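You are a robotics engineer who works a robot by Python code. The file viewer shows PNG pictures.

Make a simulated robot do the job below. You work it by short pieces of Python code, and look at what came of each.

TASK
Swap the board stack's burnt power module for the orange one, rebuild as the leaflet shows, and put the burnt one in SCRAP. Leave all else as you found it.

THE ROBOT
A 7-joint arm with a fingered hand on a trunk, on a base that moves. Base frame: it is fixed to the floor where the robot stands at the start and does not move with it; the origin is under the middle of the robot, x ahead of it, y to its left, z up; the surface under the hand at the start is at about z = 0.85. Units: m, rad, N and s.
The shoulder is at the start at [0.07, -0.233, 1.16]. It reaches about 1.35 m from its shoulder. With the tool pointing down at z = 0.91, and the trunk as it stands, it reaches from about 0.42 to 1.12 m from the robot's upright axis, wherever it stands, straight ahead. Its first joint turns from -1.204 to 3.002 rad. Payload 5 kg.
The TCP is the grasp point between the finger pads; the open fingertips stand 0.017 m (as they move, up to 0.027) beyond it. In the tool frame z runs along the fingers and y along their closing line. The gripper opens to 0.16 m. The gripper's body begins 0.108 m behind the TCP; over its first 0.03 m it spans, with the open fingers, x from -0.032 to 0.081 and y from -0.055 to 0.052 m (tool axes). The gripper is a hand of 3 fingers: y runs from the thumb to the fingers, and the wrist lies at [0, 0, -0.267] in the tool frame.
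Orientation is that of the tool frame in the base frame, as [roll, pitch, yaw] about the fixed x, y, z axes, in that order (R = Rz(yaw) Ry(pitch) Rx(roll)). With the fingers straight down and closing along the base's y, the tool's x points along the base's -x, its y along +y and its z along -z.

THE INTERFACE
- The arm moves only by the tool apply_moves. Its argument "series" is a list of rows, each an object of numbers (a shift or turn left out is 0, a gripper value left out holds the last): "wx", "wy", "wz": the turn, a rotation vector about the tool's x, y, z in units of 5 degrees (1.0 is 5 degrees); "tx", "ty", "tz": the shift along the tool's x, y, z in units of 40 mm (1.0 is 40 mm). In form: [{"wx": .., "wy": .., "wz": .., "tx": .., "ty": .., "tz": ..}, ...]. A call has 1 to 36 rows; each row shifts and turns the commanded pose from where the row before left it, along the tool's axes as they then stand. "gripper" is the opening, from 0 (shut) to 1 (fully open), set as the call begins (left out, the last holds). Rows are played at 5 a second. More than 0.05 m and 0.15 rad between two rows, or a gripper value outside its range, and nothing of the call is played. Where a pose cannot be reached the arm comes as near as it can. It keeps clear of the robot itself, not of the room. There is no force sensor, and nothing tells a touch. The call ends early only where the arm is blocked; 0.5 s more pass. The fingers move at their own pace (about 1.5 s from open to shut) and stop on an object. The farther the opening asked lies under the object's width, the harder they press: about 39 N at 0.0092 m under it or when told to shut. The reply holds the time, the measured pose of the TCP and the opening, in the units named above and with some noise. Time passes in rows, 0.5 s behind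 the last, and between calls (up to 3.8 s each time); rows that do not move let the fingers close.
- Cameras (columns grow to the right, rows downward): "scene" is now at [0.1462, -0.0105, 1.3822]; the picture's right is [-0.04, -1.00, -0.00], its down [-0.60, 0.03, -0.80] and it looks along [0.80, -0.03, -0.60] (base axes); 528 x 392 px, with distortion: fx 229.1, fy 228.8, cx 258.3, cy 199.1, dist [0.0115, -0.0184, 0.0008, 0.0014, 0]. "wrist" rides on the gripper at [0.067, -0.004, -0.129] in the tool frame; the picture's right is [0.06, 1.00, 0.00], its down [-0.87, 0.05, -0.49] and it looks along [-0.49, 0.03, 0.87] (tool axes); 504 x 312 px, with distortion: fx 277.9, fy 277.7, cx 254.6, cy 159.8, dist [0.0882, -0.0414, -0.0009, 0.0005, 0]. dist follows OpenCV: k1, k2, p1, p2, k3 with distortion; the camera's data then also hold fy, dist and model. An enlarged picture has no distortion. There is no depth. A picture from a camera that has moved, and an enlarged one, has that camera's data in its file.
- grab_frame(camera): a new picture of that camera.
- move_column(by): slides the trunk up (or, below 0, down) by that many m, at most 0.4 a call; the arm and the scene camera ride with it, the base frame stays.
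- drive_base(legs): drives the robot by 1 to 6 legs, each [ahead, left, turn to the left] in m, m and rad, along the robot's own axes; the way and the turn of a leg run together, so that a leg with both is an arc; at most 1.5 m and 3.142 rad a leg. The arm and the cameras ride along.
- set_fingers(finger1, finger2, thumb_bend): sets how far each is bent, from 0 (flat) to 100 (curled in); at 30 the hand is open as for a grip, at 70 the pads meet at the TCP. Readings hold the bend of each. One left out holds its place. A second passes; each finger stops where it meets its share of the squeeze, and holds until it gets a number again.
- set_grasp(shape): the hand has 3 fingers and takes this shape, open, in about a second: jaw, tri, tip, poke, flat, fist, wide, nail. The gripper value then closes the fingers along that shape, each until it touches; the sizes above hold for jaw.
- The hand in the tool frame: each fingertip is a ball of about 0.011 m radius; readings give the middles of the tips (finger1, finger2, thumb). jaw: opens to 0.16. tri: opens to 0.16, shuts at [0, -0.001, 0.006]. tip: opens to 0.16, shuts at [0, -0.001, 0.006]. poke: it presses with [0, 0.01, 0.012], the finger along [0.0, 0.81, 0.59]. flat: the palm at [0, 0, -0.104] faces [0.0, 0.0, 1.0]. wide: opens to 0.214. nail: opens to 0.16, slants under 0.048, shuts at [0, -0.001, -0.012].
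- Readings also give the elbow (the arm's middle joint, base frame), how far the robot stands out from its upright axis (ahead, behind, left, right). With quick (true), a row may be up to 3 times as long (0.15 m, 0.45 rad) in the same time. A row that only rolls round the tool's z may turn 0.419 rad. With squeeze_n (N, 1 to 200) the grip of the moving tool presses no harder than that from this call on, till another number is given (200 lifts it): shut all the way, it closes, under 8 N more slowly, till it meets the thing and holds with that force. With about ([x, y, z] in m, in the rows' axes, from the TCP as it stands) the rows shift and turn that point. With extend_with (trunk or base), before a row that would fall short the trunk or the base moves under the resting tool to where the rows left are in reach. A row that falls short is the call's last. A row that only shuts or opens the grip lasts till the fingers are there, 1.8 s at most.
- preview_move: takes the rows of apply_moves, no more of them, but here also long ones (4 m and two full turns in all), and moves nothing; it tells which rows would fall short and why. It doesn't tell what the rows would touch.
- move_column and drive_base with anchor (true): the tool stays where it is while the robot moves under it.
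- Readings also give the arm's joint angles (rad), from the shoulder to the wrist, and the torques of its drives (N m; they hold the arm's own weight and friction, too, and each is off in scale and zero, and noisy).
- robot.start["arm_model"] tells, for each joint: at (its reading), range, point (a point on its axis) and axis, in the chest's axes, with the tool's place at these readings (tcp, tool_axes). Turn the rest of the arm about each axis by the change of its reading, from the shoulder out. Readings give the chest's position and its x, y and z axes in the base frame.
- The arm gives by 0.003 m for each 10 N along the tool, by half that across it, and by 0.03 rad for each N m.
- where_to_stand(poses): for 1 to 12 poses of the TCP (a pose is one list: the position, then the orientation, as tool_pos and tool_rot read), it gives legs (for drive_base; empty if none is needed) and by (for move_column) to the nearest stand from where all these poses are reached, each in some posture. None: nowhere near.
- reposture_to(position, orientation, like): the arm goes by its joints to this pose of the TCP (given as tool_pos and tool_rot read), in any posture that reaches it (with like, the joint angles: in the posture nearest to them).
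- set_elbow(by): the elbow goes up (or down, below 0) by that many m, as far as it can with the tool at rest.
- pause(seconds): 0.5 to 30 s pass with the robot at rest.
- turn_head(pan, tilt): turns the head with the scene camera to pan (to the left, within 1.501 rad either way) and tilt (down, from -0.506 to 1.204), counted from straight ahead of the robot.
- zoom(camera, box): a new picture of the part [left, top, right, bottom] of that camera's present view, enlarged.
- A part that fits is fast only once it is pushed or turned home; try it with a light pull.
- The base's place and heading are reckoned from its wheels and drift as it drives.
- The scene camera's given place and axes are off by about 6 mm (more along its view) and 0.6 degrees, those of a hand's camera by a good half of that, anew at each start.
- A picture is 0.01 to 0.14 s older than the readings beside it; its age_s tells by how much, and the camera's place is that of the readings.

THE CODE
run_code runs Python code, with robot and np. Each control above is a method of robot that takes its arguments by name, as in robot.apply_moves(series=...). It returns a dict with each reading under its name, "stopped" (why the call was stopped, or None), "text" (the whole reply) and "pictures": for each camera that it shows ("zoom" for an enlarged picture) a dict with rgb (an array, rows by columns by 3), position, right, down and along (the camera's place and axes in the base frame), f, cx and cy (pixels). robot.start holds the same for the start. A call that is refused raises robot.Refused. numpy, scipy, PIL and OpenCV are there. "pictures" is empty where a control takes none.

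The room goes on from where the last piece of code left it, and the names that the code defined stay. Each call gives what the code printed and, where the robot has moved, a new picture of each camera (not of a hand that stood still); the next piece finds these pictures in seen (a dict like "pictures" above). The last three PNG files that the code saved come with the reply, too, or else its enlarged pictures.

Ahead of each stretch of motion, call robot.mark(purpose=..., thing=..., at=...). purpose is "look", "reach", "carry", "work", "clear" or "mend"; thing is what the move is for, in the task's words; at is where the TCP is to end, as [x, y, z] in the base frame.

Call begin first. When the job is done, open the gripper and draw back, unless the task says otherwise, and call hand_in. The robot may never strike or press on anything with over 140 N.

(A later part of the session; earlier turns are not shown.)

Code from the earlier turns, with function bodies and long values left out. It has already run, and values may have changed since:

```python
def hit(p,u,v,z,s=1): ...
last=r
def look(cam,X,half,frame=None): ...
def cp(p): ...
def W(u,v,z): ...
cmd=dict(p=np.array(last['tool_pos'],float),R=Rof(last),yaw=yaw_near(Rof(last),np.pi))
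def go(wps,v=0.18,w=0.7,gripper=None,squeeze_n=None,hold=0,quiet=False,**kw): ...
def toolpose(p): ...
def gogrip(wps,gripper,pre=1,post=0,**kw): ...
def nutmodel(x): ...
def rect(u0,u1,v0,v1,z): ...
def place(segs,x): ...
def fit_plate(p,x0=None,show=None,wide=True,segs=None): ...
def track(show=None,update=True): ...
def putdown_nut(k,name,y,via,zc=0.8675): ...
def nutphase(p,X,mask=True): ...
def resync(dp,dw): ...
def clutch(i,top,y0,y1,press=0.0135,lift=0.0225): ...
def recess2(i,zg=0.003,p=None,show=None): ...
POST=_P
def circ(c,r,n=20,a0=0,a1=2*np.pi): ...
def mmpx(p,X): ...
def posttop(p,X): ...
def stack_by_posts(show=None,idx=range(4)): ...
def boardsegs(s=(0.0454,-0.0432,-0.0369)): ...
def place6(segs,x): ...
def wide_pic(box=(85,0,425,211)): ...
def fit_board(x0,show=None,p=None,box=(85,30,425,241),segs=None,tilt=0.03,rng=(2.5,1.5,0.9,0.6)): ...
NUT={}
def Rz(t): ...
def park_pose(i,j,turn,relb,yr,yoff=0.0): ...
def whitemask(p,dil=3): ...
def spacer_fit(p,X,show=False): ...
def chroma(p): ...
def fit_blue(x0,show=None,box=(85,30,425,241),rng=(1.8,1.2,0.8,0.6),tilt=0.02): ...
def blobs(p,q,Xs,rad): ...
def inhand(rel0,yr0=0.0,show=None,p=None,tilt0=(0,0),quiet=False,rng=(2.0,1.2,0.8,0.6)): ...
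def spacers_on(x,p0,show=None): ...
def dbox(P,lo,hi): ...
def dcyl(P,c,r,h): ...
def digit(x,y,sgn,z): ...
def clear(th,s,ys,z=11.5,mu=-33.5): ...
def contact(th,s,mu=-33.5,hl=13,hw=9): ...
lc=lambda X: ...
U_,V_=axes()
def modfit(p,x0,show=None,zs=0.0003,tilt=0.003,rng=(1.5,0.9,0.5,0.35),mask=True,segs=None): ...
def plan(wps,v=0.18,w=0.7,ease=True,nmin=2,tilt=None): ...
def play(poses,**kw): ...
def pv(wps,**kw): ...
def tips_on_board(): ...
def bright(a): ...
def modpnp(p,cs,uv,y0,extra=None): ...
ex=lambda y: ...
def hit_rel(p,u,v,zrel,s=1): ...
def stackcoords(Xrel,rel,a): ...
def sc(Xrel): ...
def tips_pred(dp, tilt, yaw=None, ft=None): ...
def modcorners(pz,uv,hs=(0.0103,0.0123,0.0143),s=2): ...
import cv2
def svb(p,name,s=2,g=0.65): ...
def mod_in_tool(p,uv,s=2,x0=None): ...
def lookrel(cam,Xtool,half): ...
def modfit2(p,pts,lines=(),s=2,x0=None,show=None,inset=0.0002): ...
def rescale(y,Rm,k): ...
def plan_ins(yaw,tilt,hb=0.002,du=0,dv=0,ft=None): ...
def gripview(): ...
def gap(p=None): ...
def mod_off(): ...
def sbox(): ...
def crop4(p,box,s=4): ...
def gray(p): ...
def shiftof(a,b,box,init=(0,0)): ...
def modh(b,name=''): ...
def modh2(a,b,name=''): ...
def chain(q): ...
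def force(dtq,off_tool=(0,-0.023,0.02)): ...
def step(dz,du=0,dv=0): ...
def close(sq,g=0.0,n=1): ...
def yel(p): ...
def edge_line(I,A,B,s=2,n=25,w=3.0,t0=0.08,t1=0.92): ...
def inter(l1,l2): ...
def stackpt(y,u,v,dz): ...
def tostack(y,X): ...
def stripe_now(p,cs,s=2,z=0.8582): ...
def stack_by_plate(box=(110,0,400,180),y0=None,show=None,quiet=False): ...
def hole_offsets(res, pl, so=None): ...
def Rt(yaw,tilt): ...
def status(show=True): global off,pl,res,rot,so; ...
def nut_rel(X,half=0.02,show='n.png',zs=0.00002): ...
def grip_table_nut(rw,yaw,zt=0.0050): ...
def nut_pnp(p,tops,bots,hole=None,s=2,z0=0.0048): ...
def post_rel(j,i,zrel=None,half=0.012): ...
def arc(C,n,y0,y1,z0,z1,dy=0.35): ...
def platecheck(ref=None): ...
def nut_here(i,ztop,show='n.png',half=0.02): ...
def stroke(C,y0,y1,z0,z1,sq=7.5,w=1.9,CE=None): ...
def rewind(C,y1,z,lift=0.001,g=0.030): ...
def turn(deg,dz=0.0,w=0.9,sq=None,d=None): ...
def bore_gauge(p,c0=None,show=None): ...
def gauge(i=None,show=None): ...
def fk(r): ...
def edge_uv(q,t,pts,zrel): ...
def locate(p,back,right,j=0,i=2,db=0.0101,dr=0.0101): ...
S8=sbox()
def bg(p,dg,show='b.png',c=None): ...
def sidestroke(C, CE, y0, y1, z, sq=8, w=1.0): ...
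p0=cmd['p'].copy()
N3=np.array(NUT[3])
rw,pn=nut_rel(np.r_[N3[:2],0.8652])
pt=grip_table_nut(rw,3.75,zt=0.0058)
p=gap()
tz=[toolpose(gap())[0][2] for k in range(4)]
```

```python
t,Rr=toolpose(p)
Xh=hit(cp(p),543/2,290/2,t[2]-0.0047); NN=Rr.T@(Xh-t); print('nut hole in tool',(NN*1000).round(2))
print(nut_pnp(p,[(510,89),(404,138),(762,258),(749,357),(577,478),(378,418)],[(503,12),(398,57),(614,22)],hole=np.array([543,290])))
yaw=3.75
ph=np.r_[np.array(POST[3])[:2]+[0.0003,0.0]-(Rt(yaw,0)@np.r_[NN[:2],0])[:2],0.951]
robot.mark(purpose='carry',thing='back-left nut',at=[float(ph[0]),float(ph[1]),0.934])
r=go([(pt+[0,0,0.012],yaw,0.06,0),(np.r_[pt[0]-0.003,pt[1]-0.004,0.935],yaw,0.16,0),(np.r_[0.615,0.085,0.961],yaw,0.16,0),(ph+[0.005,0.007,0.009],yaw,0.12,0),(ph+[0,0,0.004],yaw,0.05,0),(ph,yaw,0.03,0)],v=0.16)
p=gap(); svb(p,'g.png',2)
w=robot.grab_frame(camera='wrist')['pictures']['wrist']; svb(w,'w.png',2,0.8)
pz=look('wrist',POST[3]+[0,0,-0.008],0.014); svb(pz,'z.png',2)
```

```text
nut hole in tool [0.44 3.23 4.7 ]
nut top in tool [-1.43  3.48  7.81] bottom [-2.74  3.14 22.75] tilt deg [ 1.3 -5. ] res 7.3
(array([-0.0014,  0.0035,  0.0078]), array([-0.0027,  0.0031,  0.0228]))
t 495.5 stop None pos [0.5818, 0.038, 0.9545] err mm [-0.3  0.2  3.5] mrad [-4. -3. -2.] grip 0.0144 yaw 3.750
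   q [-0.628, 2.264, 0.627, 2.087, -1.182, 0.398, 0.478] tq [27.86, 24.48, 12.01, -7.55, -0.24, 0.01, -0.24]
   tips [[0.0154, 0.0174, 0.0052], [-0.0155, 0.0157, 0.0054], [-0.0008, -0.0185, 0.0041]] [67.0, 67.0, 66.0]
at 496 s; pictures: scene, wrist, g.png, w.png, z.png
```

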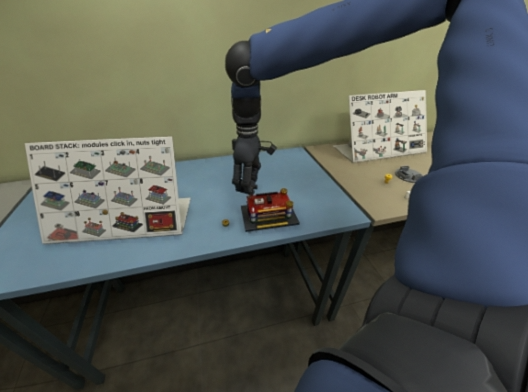

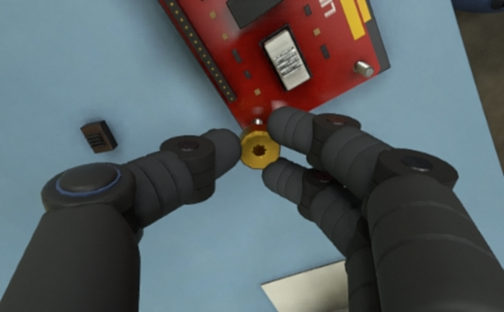

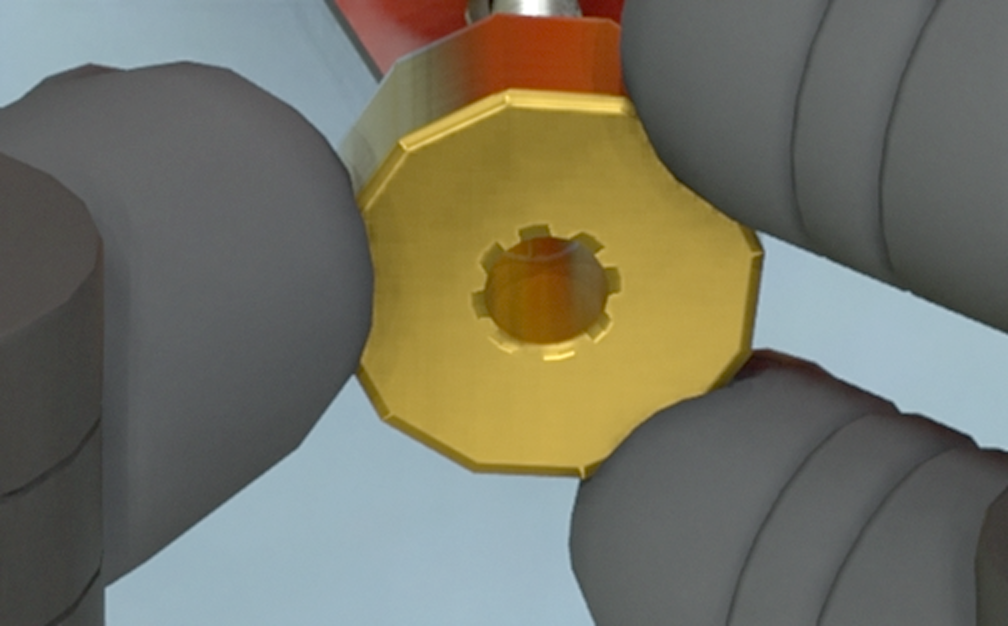

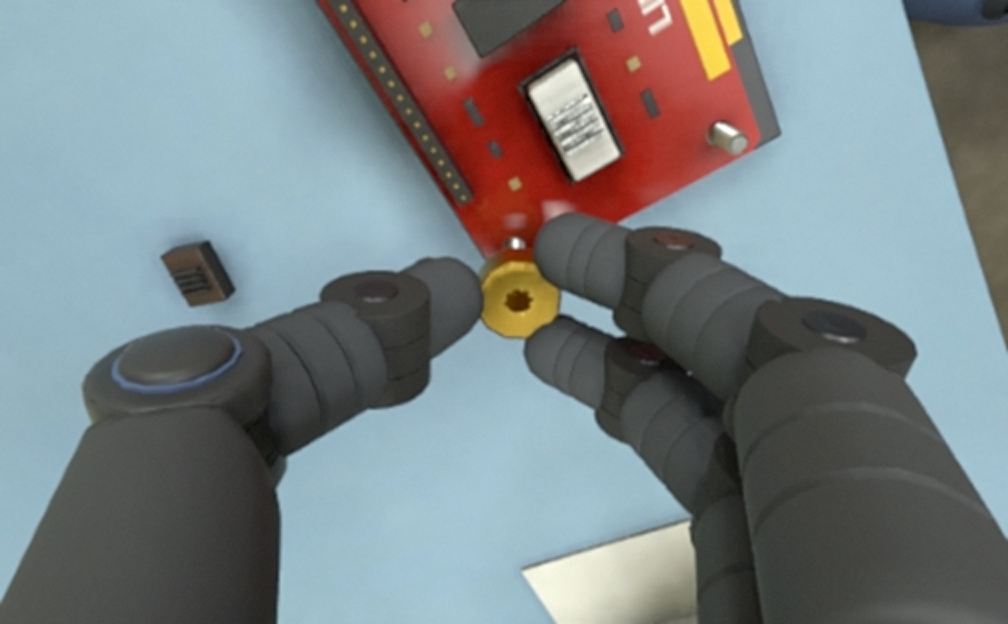

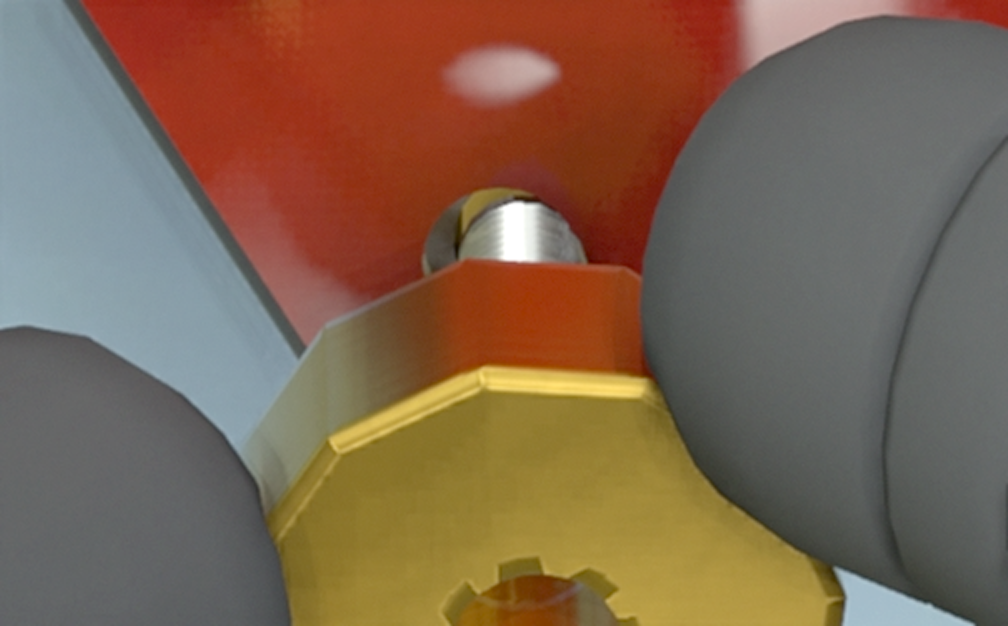

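```python
t,Rr=toolpose(pz); q=cp(pz); print(t,last['tool_pos'])
for zr in (-0.0405,-0.0415,-0.0425):
    X=hit(q,521.5/2,261/2,t[2]+zr); rel=post_rel(0,3,zrel=zr+0.0143)
    print(zr,'foot',(Rr.T@(X-t)*1000).round(2),'by FL',(Rr.T@rel*1000).round(2))
Xh=hit(cp(p),546/2,290/2,t[2]-0.0047); NN=Rr.T@(Xh-t); print('nut hole in tool',(NN*1000).round(2))
print(nut_pnp(p,[(507,89),(400,142),(762,252),(752,350),(584,476),(474,469),(386,420)],[(495,13),(395,61),(611,19)],hole=np.array([546,290])))
```

```text
[0.582  0.0393 0.9545] [0.5818, 0.038, 0.9545]
-0.0405 foot [ 1.95  3.1  40.49] by FL [ 1.31  2.   26.19]
-0.0415 foot [ 1.55  3.14 41.49] by FL [ 1.12  2.41 27.19]
-0.0425 foot [ 1.15  3.18 42.49] by FL [ 0.94  2.82 28.19]
nut hole in tool [0.46 3.39 4.69]
nut top in tool [-1.28  2.2   6.3 ] bottom [-0.52  5.13 20.99] tilt deg [-11.3   2.9] res 44.0
(array([-0.0013,  0.0022,  0.0063]), array([-0.0005,  0.0051,  0.021 ]))
at 496 s; pictures: post.png
```

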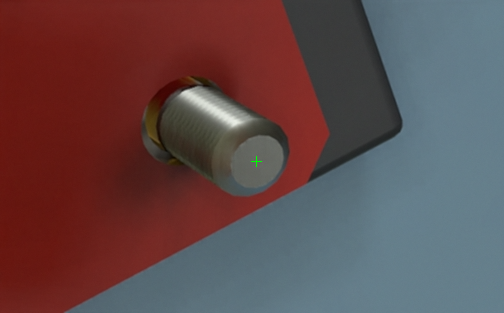

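```python
tq0=np.array(last['joint torques'])
d=cmd['R']@np.array([0.0006,0.0,0])
r=go([(cmd['p']+d+[0,0,-0.004],3.75,0.03,0),(cmd['p']+d+[0,0,-0.0105],3.75,0.02,0)],v=0.03)
print('F',force(np.array(last['joint torques'])-tq0,(0,0,0.01)).round(1))
p=gap(); svb(p,'g.png',2)
t,Rr=toolpose(p); print(t)
for zr in (-0.016,-0.017,-0.018):
    rel=post_rel(0,3,zrel=zr); print(zr,'by FL',(Rr.T@rel*1000).round(2))
```

```text
t 496.8 stop None pos [0.5816, 0.0367, 0.945] err mm [-0.  -0.8  4.5] mrad [-4. -1.  0.] grip 0.0144 yaw 3.750
   q [-0.642, 2.264, 0.621, 2.091, -1.169, 0.382, 0.483] tq [28.53, 23.41, 11.97, -7.23, -0.18, -0.16, -0.18]
   tips [[0.0154, 0.0174, 0.0052], [-0.0155, 0.0157, 0.0054], [-0.0008, -0.0185, 0.0041]] [67.0, 67.0, 66.0]
F [-0.   0.5 -0. ]
[0.5811 0.0383 0.9461]
-0.016 by FL [ 0.86  1.82 16.  ]
-0.017 by FL [ 0.65  2.25 17.  ]
-0.018 by FL [ 0.45  2.68 18.  ]
at 497 s; pictures: scene, wrist, g.png, post.png
```

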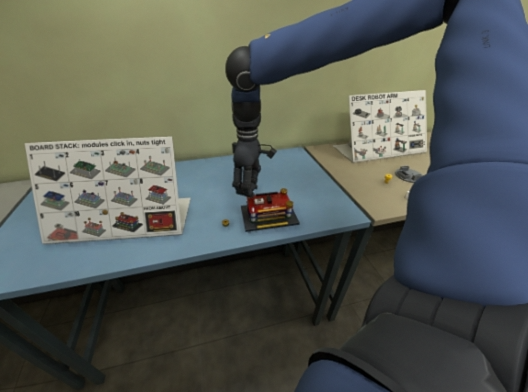

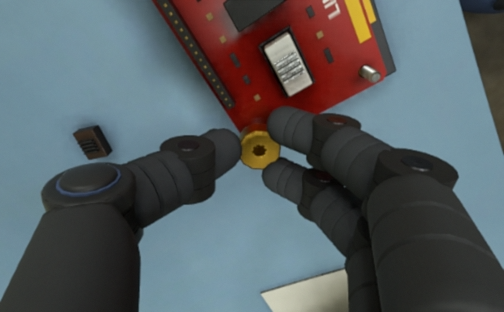

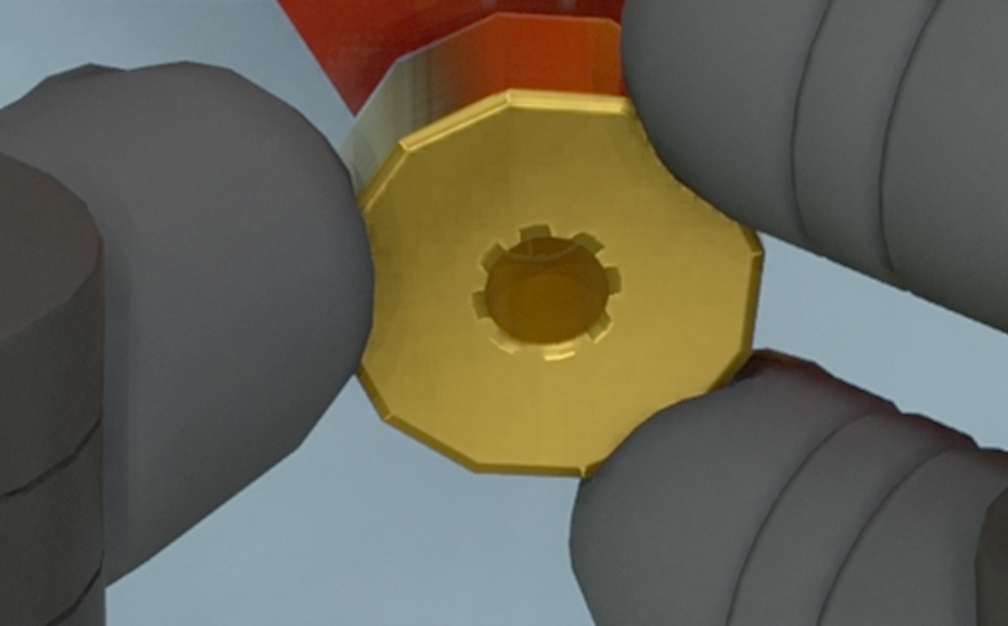

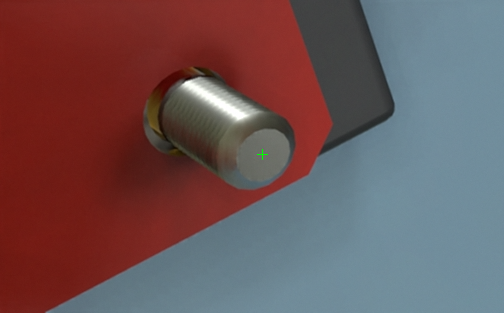

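```python
r=go([(cmd['p']+[0,0,-0.0035],3.75,0.02,0)],v=0.02)
F=force(np.array(last['joint torques'])-tq0,(0,0,0.01)); print('F',F.round(1))
if F[2]>-2.5:
    r=go([(cmd['p']+[0,0,-0.0066],3.75,0.02,0)],v=0.02)
    F=force(np.array(last['joint torques'])-tq0,(0,0,0.01)); print('F',F.round(1),cmd['p'])
p=gap(); svb(p,'g.png',2)
try: dg=bg(p,0.0036)
except Exception as e: print(e)
```

```text
t 497.6 stop None pos [0.5817, 0.0375, 0.9401] err mm [0.1 0.  3.1] mrad [-4. -0. -2.] grip 0.0144 yaw 3.750
   q [-0.648, 2.264, 0.62, 2.093, -1.164, 0.375, 0.485] tq [28.35, 23.88, 12.1, -6.97, -0.12, -0.09, -0.22]
   tips [[0.0154, 0.0174, 0.0052], [-0.0155, 0.0157, 0.0054], [-0.0008, -0.0185, 0.0041]] [67.0, 67.0, 66.0]
F [-0.3  0.2 -0.1]
t 498.5 stop None pos [0.5823, 0.0374, 0.9337] err mm [ 0.7 -0.1  3.3] mrad [-4. -0. -2.] grip 0.014 yaw 3.750
   q [-0.654, 2.264, 0.616, 2.093, -1.159, 0.368, 0.487] tq [28.7, 23.97, 12.73, -7.28, 0.35, -0.02, -0.19]
   tips [[0.0145, 0.0163, 0.0059], [-0.0155, 0.0157, 0.0054], [-0.0008, -0.0185, 0.0041]] [67.0, 67.0, 66.0]
F [-1.6  0.2  0.3] [0.5816 0.0375 0.9304]
depth 3.57 mm, side 0.01, r bore 3.40 tip 1.98 post in tool [0.86 3.22 7.31]
at 498 s; pictures: scene, wrist, g.png, b.png
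```

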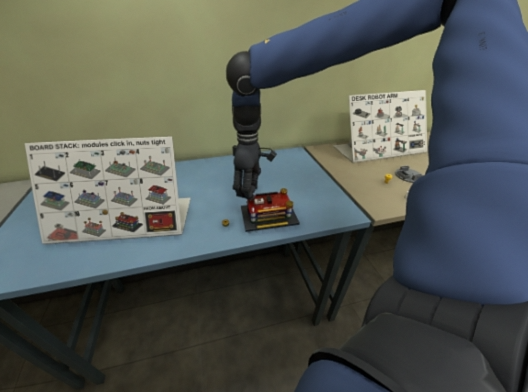

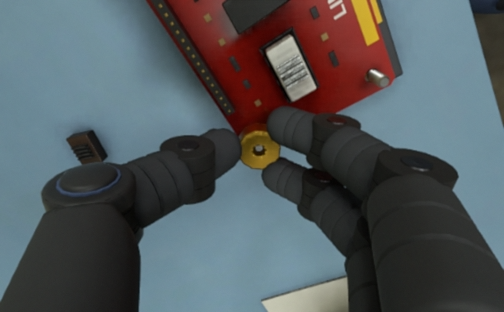

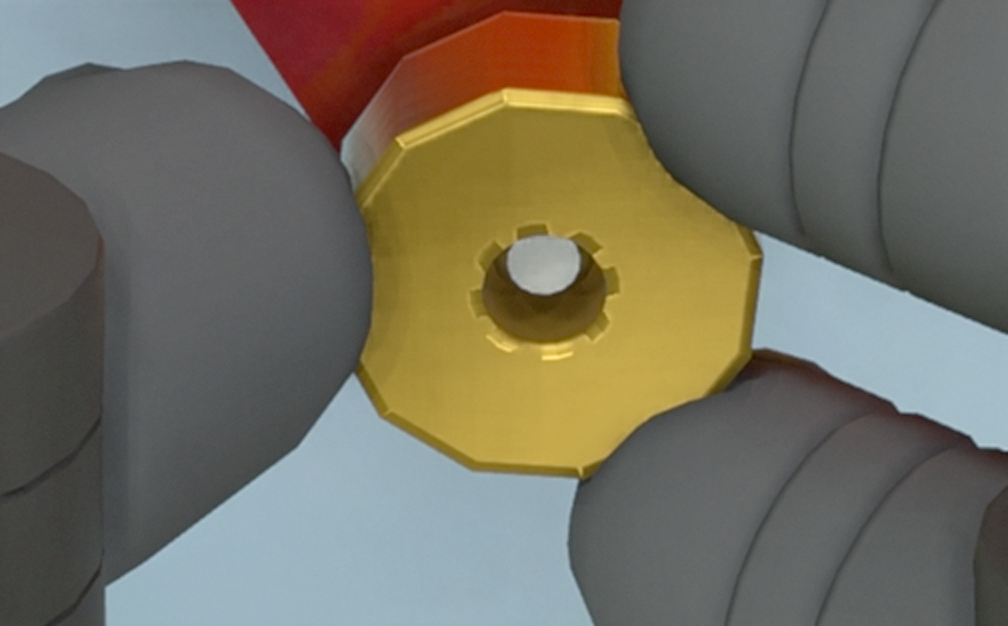

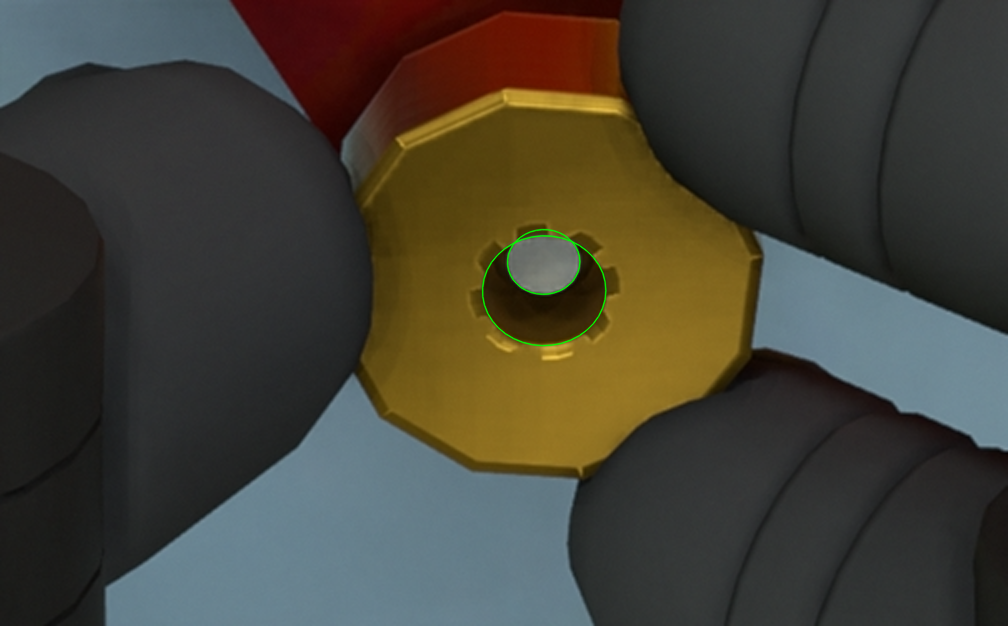

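```python
n3=np.array([0.0005,0.0032])
C3=cmd['p']+0.0003*U_+cmd['R']@np.r_[n3,0]; print('C-POST',((C3-POST[3])*1000).round(2))
robot.mark(purpose='work',thing='back-left nut',at=[float(C3[0]),float(C3[1]),0.934])
S9=sbox(); WM0=look('scene',W(-0.034,0,0.918),0.016)
r=go(arc(C3,n3,3.75,3.45,0.9304,0.9303),v=0.1,w=0.9)
print('F',force(np.array(last['joint torques'])-tq0,(0,0,0.01)).round(1))
def rewindL(C,y1,z,g=0.022,zl=0.9468,dy0=0.12):
    y0=cmd['yaw']; p0=cmd['p'].copy()
    return gogrip([(np.r_[p0[:2],zl-0.001],y0+dy0,0.07,0),(np.r_[C[:2],zl],y0+0.8,0.1,0),(np.r_[C[:2],zl],y1-0.2,0.1,0),(np.r_[C[:2],z],y1,0.04,0)],gripper=g/0.16,squeeze_n=30,v=0.1,w=1.9)
r=rewindL(C3,7.15,0.9378,dy0=0.03)
tq0=np.array(last['joint torques'])
p=gap(); dg=bg(p,0.0035); print(last["joints allow a turn about the tool's z of"]); s=platecheck(S9)
```

```text
C-POST [-0.33 -0.68  3.52]
t 499.4 stop None pos [0.5808, 0.0374, 0.9342] err mm [0.1 0.7 3.9] mrad [1. 1. 2.] grip 0.0141 yaw 3.450
   q [-0.663, 2.25, 0.637, 2.091, -1.178, 0.37, 0.777] tq [27.2, 23.77, 11.28, -7.52, -0.1, -0.3, -0.32]
   tips [[0.0145, 0.0163, 0.0059], [-0.0155, 0.0157, 0.0054], [-0.0008, -0.0185, 0.0041]] [68.0, 68.0, 66.0]
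F [-0.2  1.1 -2.1]
t 503.2 stop None pos [0.5788, 0.0396, 0.9412] err mm [-0.5  0.   3.4] mrad [-1.  3.  8.] grip 0.0225 yaw 7.150
   q [-0.522, 2.407, 0.382, 2.108, -0.935, 0.438, -2.875] tq [27.6, 22.59, 10.13, -8.15, -0.18, -0.15, -0.18]
   tips [[0.0155, 0.0209, 0.0059], [-0.0152, 0.0205, 0.0063], [-0.001, -0.0218, 0.0051]] [65.0, 65.0, 64.0]
depth 3.81 mm, side 0.01, r bore 3.48 tip 2.01 post in tool [ 0.68  0.33 16.58]
[5.934, -0.175]
plate px: front-left [ 0.42 -2.84] front-right [ 0.8  -2.79] stripe end [ 0.46 -2.77] (2.5 px/mm right, 1.5 px/mm toward me)
at 503 s; pictures: scene, wrist, b.png
```

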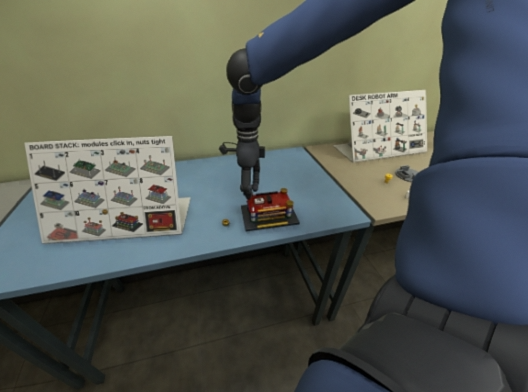

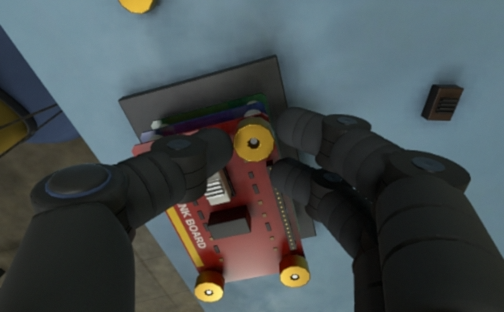

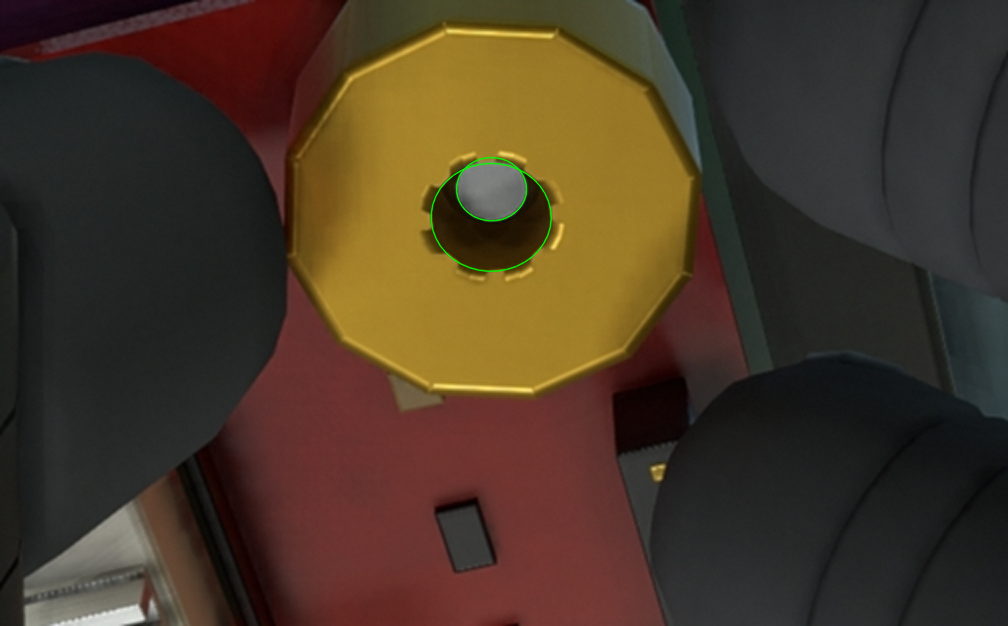

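```python
CS=np.array([0.5801,0.0402]); CE=np.array([0.5798,0.0400])
stroke(CS,7.15,1.38,0.9374,0.9374,sq=7,w=1.9,CE=CE)
print(last["joints allow a turn about the tool's z of"])
pe=robot.grab_frame(camera='wrist')['pictures']['wrist']; svb(pe,'w.png',2,0.7)
r=rewindL(CS,7.15,0.9372)
tq0=np.array(last['joint torques'])
p=gap(); dg=bg(p,0.0028); s=platecheck(S9)
```

```text
t 507.9 stop None pos [0.5804, 0.0403, 0.943] err mm [0.6 0.3 5.6] mrad [-3. -0.  5.] grip 0.0053 yaw 1.380
   q [-0.688, 2.232, 0.7, 2.089, -1.229, 0.368, 2.843] tq [25.42, 22.97, 10.52, -5.19, -0.73, 0.35, -0.21]
   tips [[0.0147, 0.0078, 0.0065], [-0.0151, 0.0095, 0.0058], [0.0007, -0.0139, 0.0035]] [71.0, 70.0, 67.0]
   F [ 1.  -2.6 -1.1]
[0.175, -5.934]
t 512.9 stop None pos [0.5802, 0.0402, 0.9401] err mm [0.1 0.  2.9] mrad [2. 3. 1.] grip 0.0216 yaw 7.150
   q [-0.536, 2.388, 0.407, 2.108, -0.955, 0.426, -2.873] tq [26.99, 22.87, 10.13, -8.38, -0.03, -0.01, -0.19]
   tips [[0.0153, 0.0223, 0.0075], [-0.0149, 0.0217, 0.0063], [-0.0005, -0.023, 0.0053]] [64.0, 64.0, 65.0]
depth 2.77 mm, side 0.00, r bore 3.37 tip 1.99 post in tool [ 0.21  0.6  12.82]
plate px: front-left [ 0.62 -0.35] front-right [ 0.36 -0.22] stripe end [ 0.57 -0.28] (2.5 px/mm right, 1.5 px/mm toward me)
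at 513 s; pictures: scene, wrist, w.png, b.png
```

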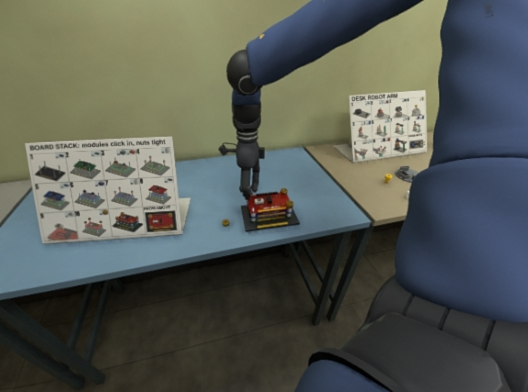

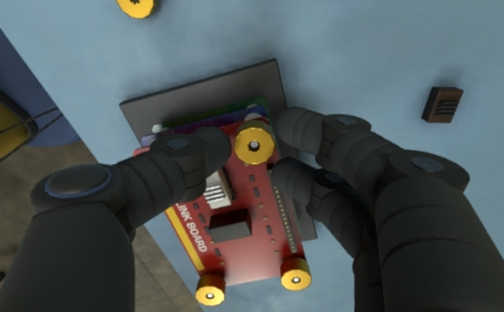

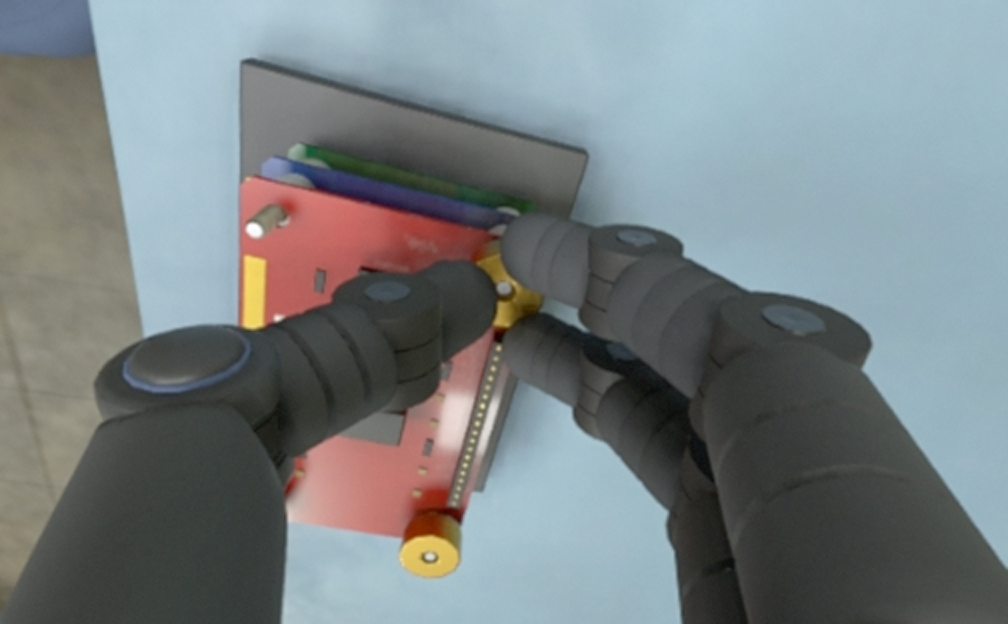

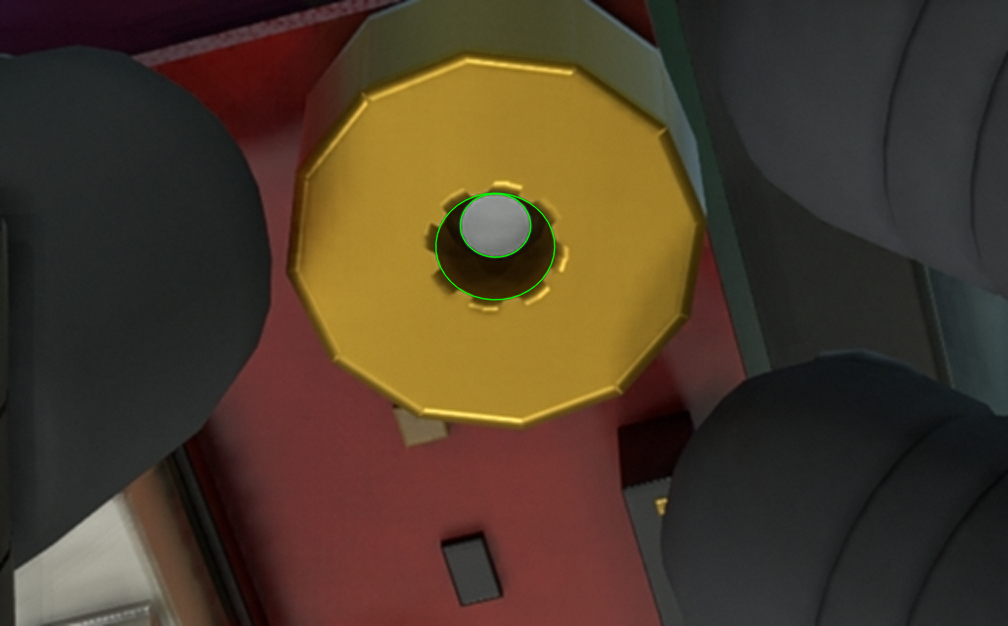

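```python
stroke(CS,7.15,1.30,0.9372,0.9370,sq=7,w=1.9,CE=CE)
r=rewindL(CS,7.23,0.9368)
tq0=np.array(last['joint torques'])
p=gap(); dg=bg(p,0.0019); s=platecheck(S9)
WM1=look('scene',W(-0.034,0,0.918),0.016)
cv2.imwrite('z.png',cv2.resize(np.hstack([WM0['rgb'],WM1['rgb']]),None,fx=1.5,fy=1.5)[:,:,::-1])
```

```text
t 517.8 stop None pos [0.5813, 0.04, 0.941] err mm [1.5 0.  4. ] mrad [-1.  1.  6.] grip 0.0068 yaw 1.300
   q [-0.705, 2.222, 0.721, 2.087, -1.243, 0.361, 2.918] tq [26.42, 21.76, 10.85, -5.95, -0.79, -0.29, -0.22]
   tips [[0.0155, 0.0064, 0.0044], [-0.0148, 0.01, 0.0059], [0.0006, -0.0145, 0.002]] [71.0, 70.0, 67.0]
   F [ 2.  -0.1  0. ]
t 522.9 stop None pos [0.5799, 0.0399, 0.9399] err mm [-0.2 -0.3  3.1] mrad [0. 2. 1.] grip 0.0222 yaw 7.230
   q [-0.543, 2.382, 0.419, 2.105, -0.97, 0.426, -2.955] tq [27.07, 22.9, 10.06, -8.37, -0.03, 0.0, -0.18]
   tips [[0.0149, 0.0224, 0.0062], [-0.0152, 0.0214, 0.0059], [-0.0004, -0.0233, 0.005]] [65.0, 65.0, 64.0]
depth 1.91 mm, side -0.00, r bore 3.36 tip 2.00 post in tool [-0.41  0.25 13.09]
plate px: front-left [ 0.71 -2.43] front-right [ 0.77 -2.26] stripe end [ 0.73 -2.34] (2.5 px/mm right, 1.5 px/mm toward me)
at 523 s; pictures: scene, wrist, b.png, z.png
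```

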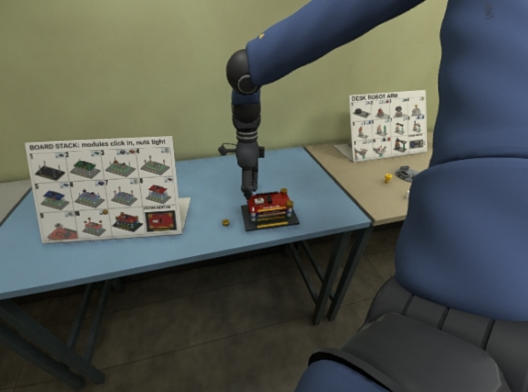

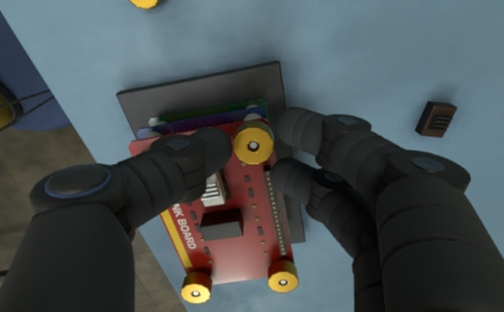

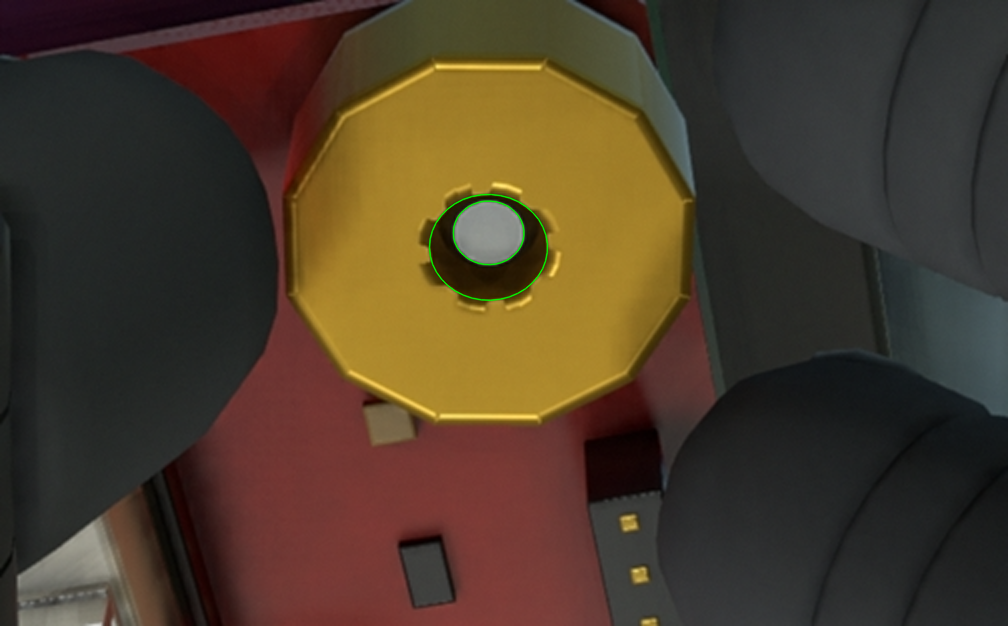

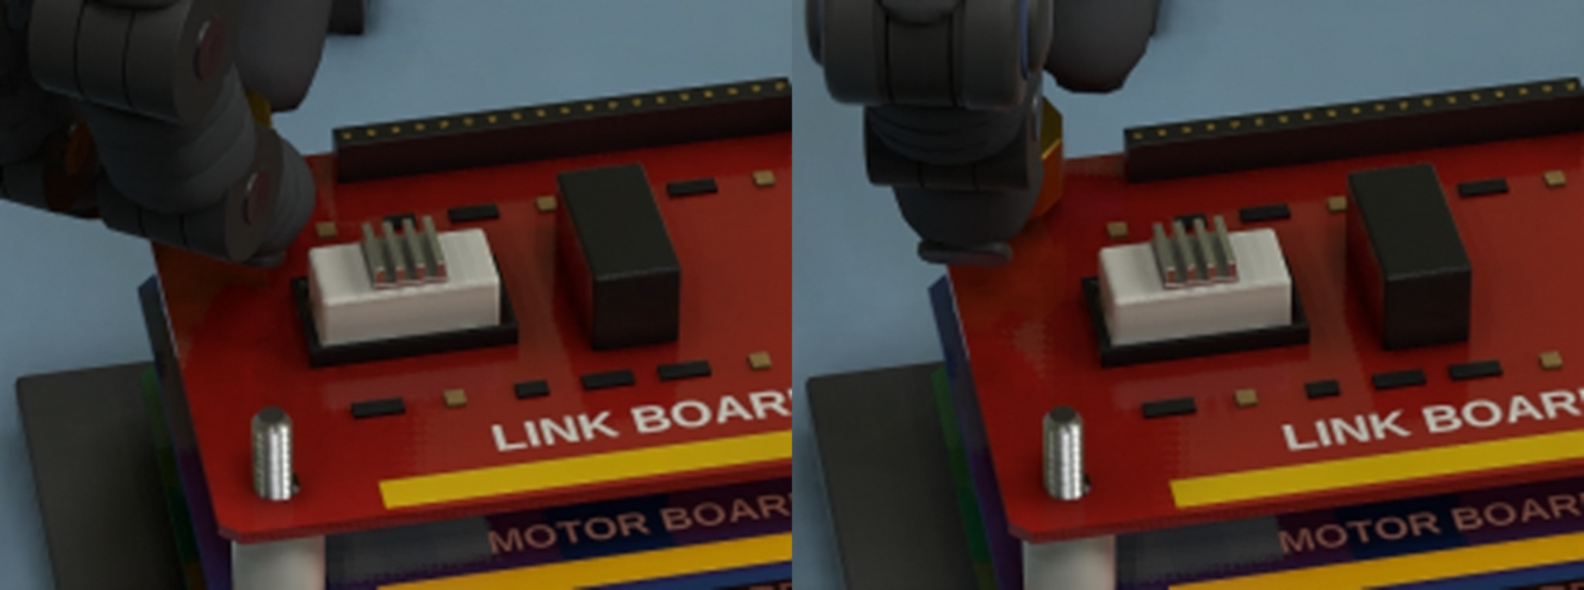

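```python
stroke(CS,7.23,1.30,0.9368,0.9366,sq=7,w=1.9,CE=CE)
r=rewindL(CS,7.23,0.9364)
tq0=np.array(last['joint torques'])
p=gap(); dg=bg(p,0.001); s=platecheck(S9)
```

```text
t 527.6 stop None pos [0.581, 0.0413, 0.9417] err mm [1.2 1.3 5.1] mrad [-4. -3. -2.] grip 0.0063 yaw 1.300
   q [-0.709, 2.218, 0.73, 2.091, -1.25, 0.356, 2.932] tq [26.72, 21.8, 11.62, -5.3, -0.13, 0.38, -0.26]
   tips [[0.0152, 0.0065, 0.0052], [-0.0151, 0.0102, 0.0052], [-0.0008, -0.0141, 0.003]] [71.0, 70.0, 67.0]
   F [-0.1 -2.2  0.6]
t 532.7 stop None pos [0.5807, 0.0412, 0.9414] err mm [0.6 1.  5. ] mrad [-1.  0.  1.] grip 0.0217 yaw 7.230
   q [-0.525, 2.412, 0.379, 2.107, -0.927, 0.436, -2.944] tq [27.01, 22.71, 9.54, -8.76, -0.16, -0.01, -0.17]
   tips [[0.0149, 0.0222, 0.006], [-0.0155, 0.0211, 0.0066], [-0.0002, -0.023, 0.0049]] [64.0, 65.0, 65.0]
depth 1.03 mm, side -0.01, r bore 3.34 tip 2.01 post in tool [-1.02  0.16 14.12]
plate px: front-left [ 0.52 -2.68] front-right [ 0.59 -2.8 ] stripe end [ 0.51 -2.66] (2.5 px/mm right, 1.5 px/mm toward me)
at 533 s; pictures: scene, wrist, b.png
```

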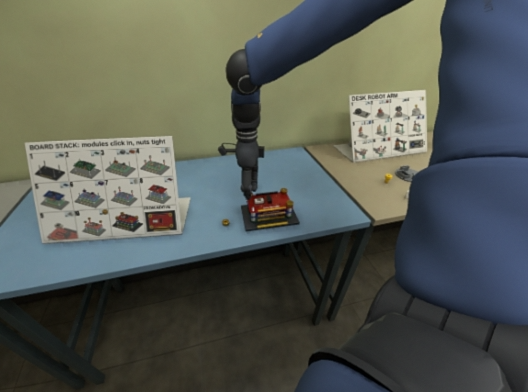

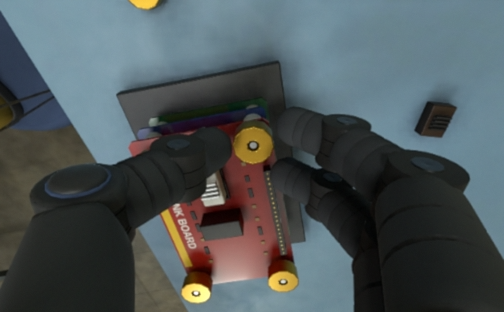

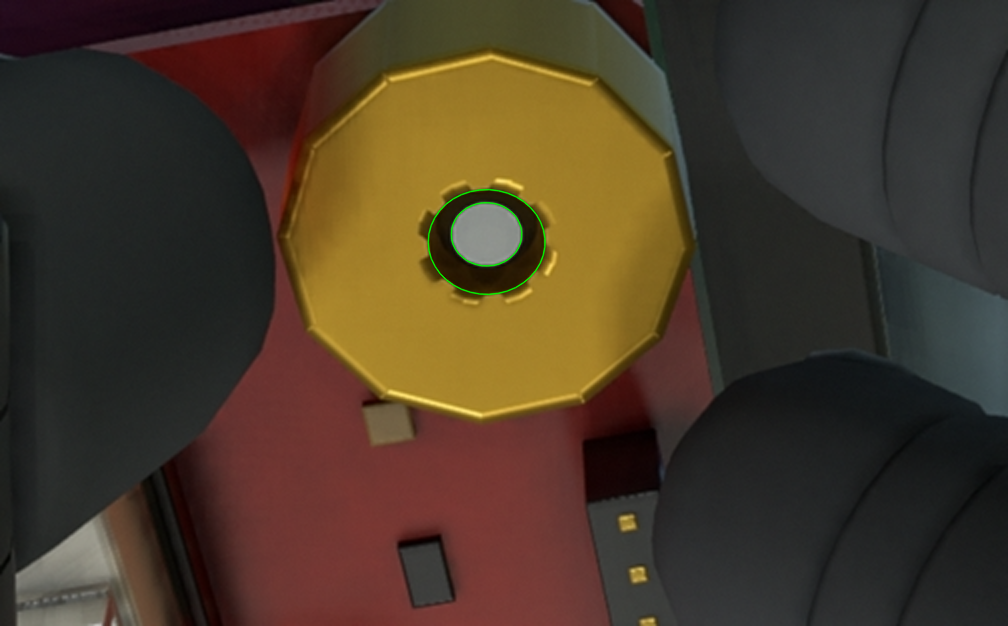

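```python
r=gogrip([(np.r_[CS,0.9362],7.08,0.1,0),(np.r_[0.5798,0.0398,0.9361],3.50,0.1,0)],gripper=0,squeeze_n=7,v=0.1,w=1.4)
print('F',force(np.array(last['joint torques'])-tq0,(0,0,0.01)).round(1))
p=gap(); svb(p,'g.png',2,0.55); s=platecheck(S9)
try: dg=bg(p,0.0005)
except Exception as e: print(e)
```

```text
t 536.9 stop None pos [0.5784, 0.0389, 0.9411] err mm [-1.4 -0.9  5. ] mrad [-8. -1. -1.] grip 0.0027 yaw 3.500
   q [-0.654, 2.26, 0.637, 2.098, -1.18, 0.374, 0.742] tq [27.72, 25.28, 14.76, -10.31, 3.07, -1.54, -0.11]
   tips [[0.0154, 0.0048, 0.004], [-0.0149, 0.0102, 0.0056], [-0.0001, -0.0104, 0.0023]] [72.0, 70.0, 69.0]
F [-8.9  5.8 -1. ]
plate px: front-left [-2.24 -1.8 ] front-right [-2.49 -2.27] stripe end [-2.32 -1.9 ] (2.5 px/mm right, 1.5 px/mm toward me)
'NoneType' object is not subscriptable
at 537 s; pictures: scene, wrist, g.png
```

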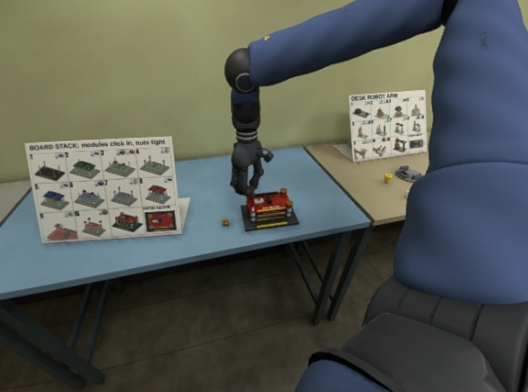

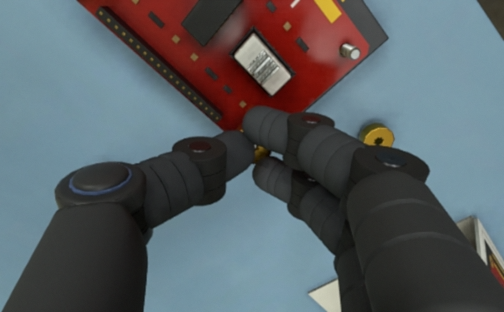

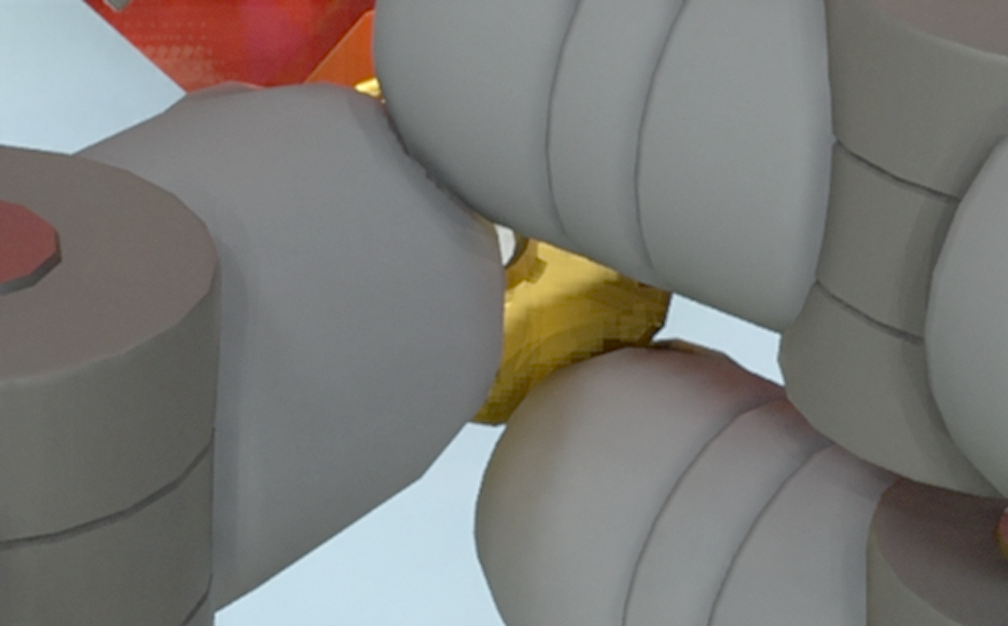

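```python
r=gogrip([(np.r_[0.5796,0.0396,0.9375],3.60,0.05,0),(np.r_[0.5794,0.0396,0.9365],3.78,0.05,0)],gripper=0.027/0.16,squeeze_n=30,v=0.05,w=0.7)
tq0=np.array(last['joint torques'])
p=gap(); dg=bg(p,0.0005); s=platecheck(S9)
a=np.hstack([S9['rgb'],s['rgb']]); cv2.imwrite('z.png',cv2.resize(a,None,fx=1.5,fy=1.5)[:,:,::-1])
print('burnt/ref', shiftof(S9,s,(95,5,160,40)))
```

```text
t 538.7 stop None pos [0.5808, 0.0393, 0.9412] err mm [ 1.4 -0.3  4.7] mrad [1. 1. 0.] grip 0.027 yaw 3.780
   q [-0.653, 2.26, 0.63, 2.093, -1.169, 0.379, 0.457] tq [28.42, 23.63, 11.9, -7.25, -0.15, 0.0, -0.16]
   tips [[0.0157, 0.024, 0.0068], [-0.0149, 0.0243, 0.0062], [0.0002, -0.0258, 0.0055]] [63.0, 63.0, 63.0]
depth 0.50 mm, side 0.01, r bore 3.28 tip 1.99 post in tool [ 1.69  0.01 12.76]
plate px: front-left [-0.15 -0.  ] front-right [-0.34 -0.16] stripe end [-0.14 -0.03] (2.5 px/mm right, 1.5 px/mm toward me)
Traceback (most recent call last):
  File "code241", line 6, in <module>
    print('burnt/ref', shiftof(S9,s,(95,5,160,40)))
                       ~~~~~~~^^^^^^^^^^^^^^^^^^^^
  File "code147", line 6, in shiftof
    res=cv2.matchTemplate(B[y0+iy-m:y1+iy+m,x0+ix-m:x1+ix+m].astype(np.float32),T,cv2.TM_SQDIFF_NORMED)
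cv2.error: OpenCV(4.12.0) /io/opencv/modules/imgproc/src/templmatch.cpp:1179: error: (-215:Assertion failed) _img.size().height <= _templ.size().height && _img.size().width <= _templ.size().width in function 'matchTemplate'
at 539 s; pictures: scene, wrist, b.png, z.png
```

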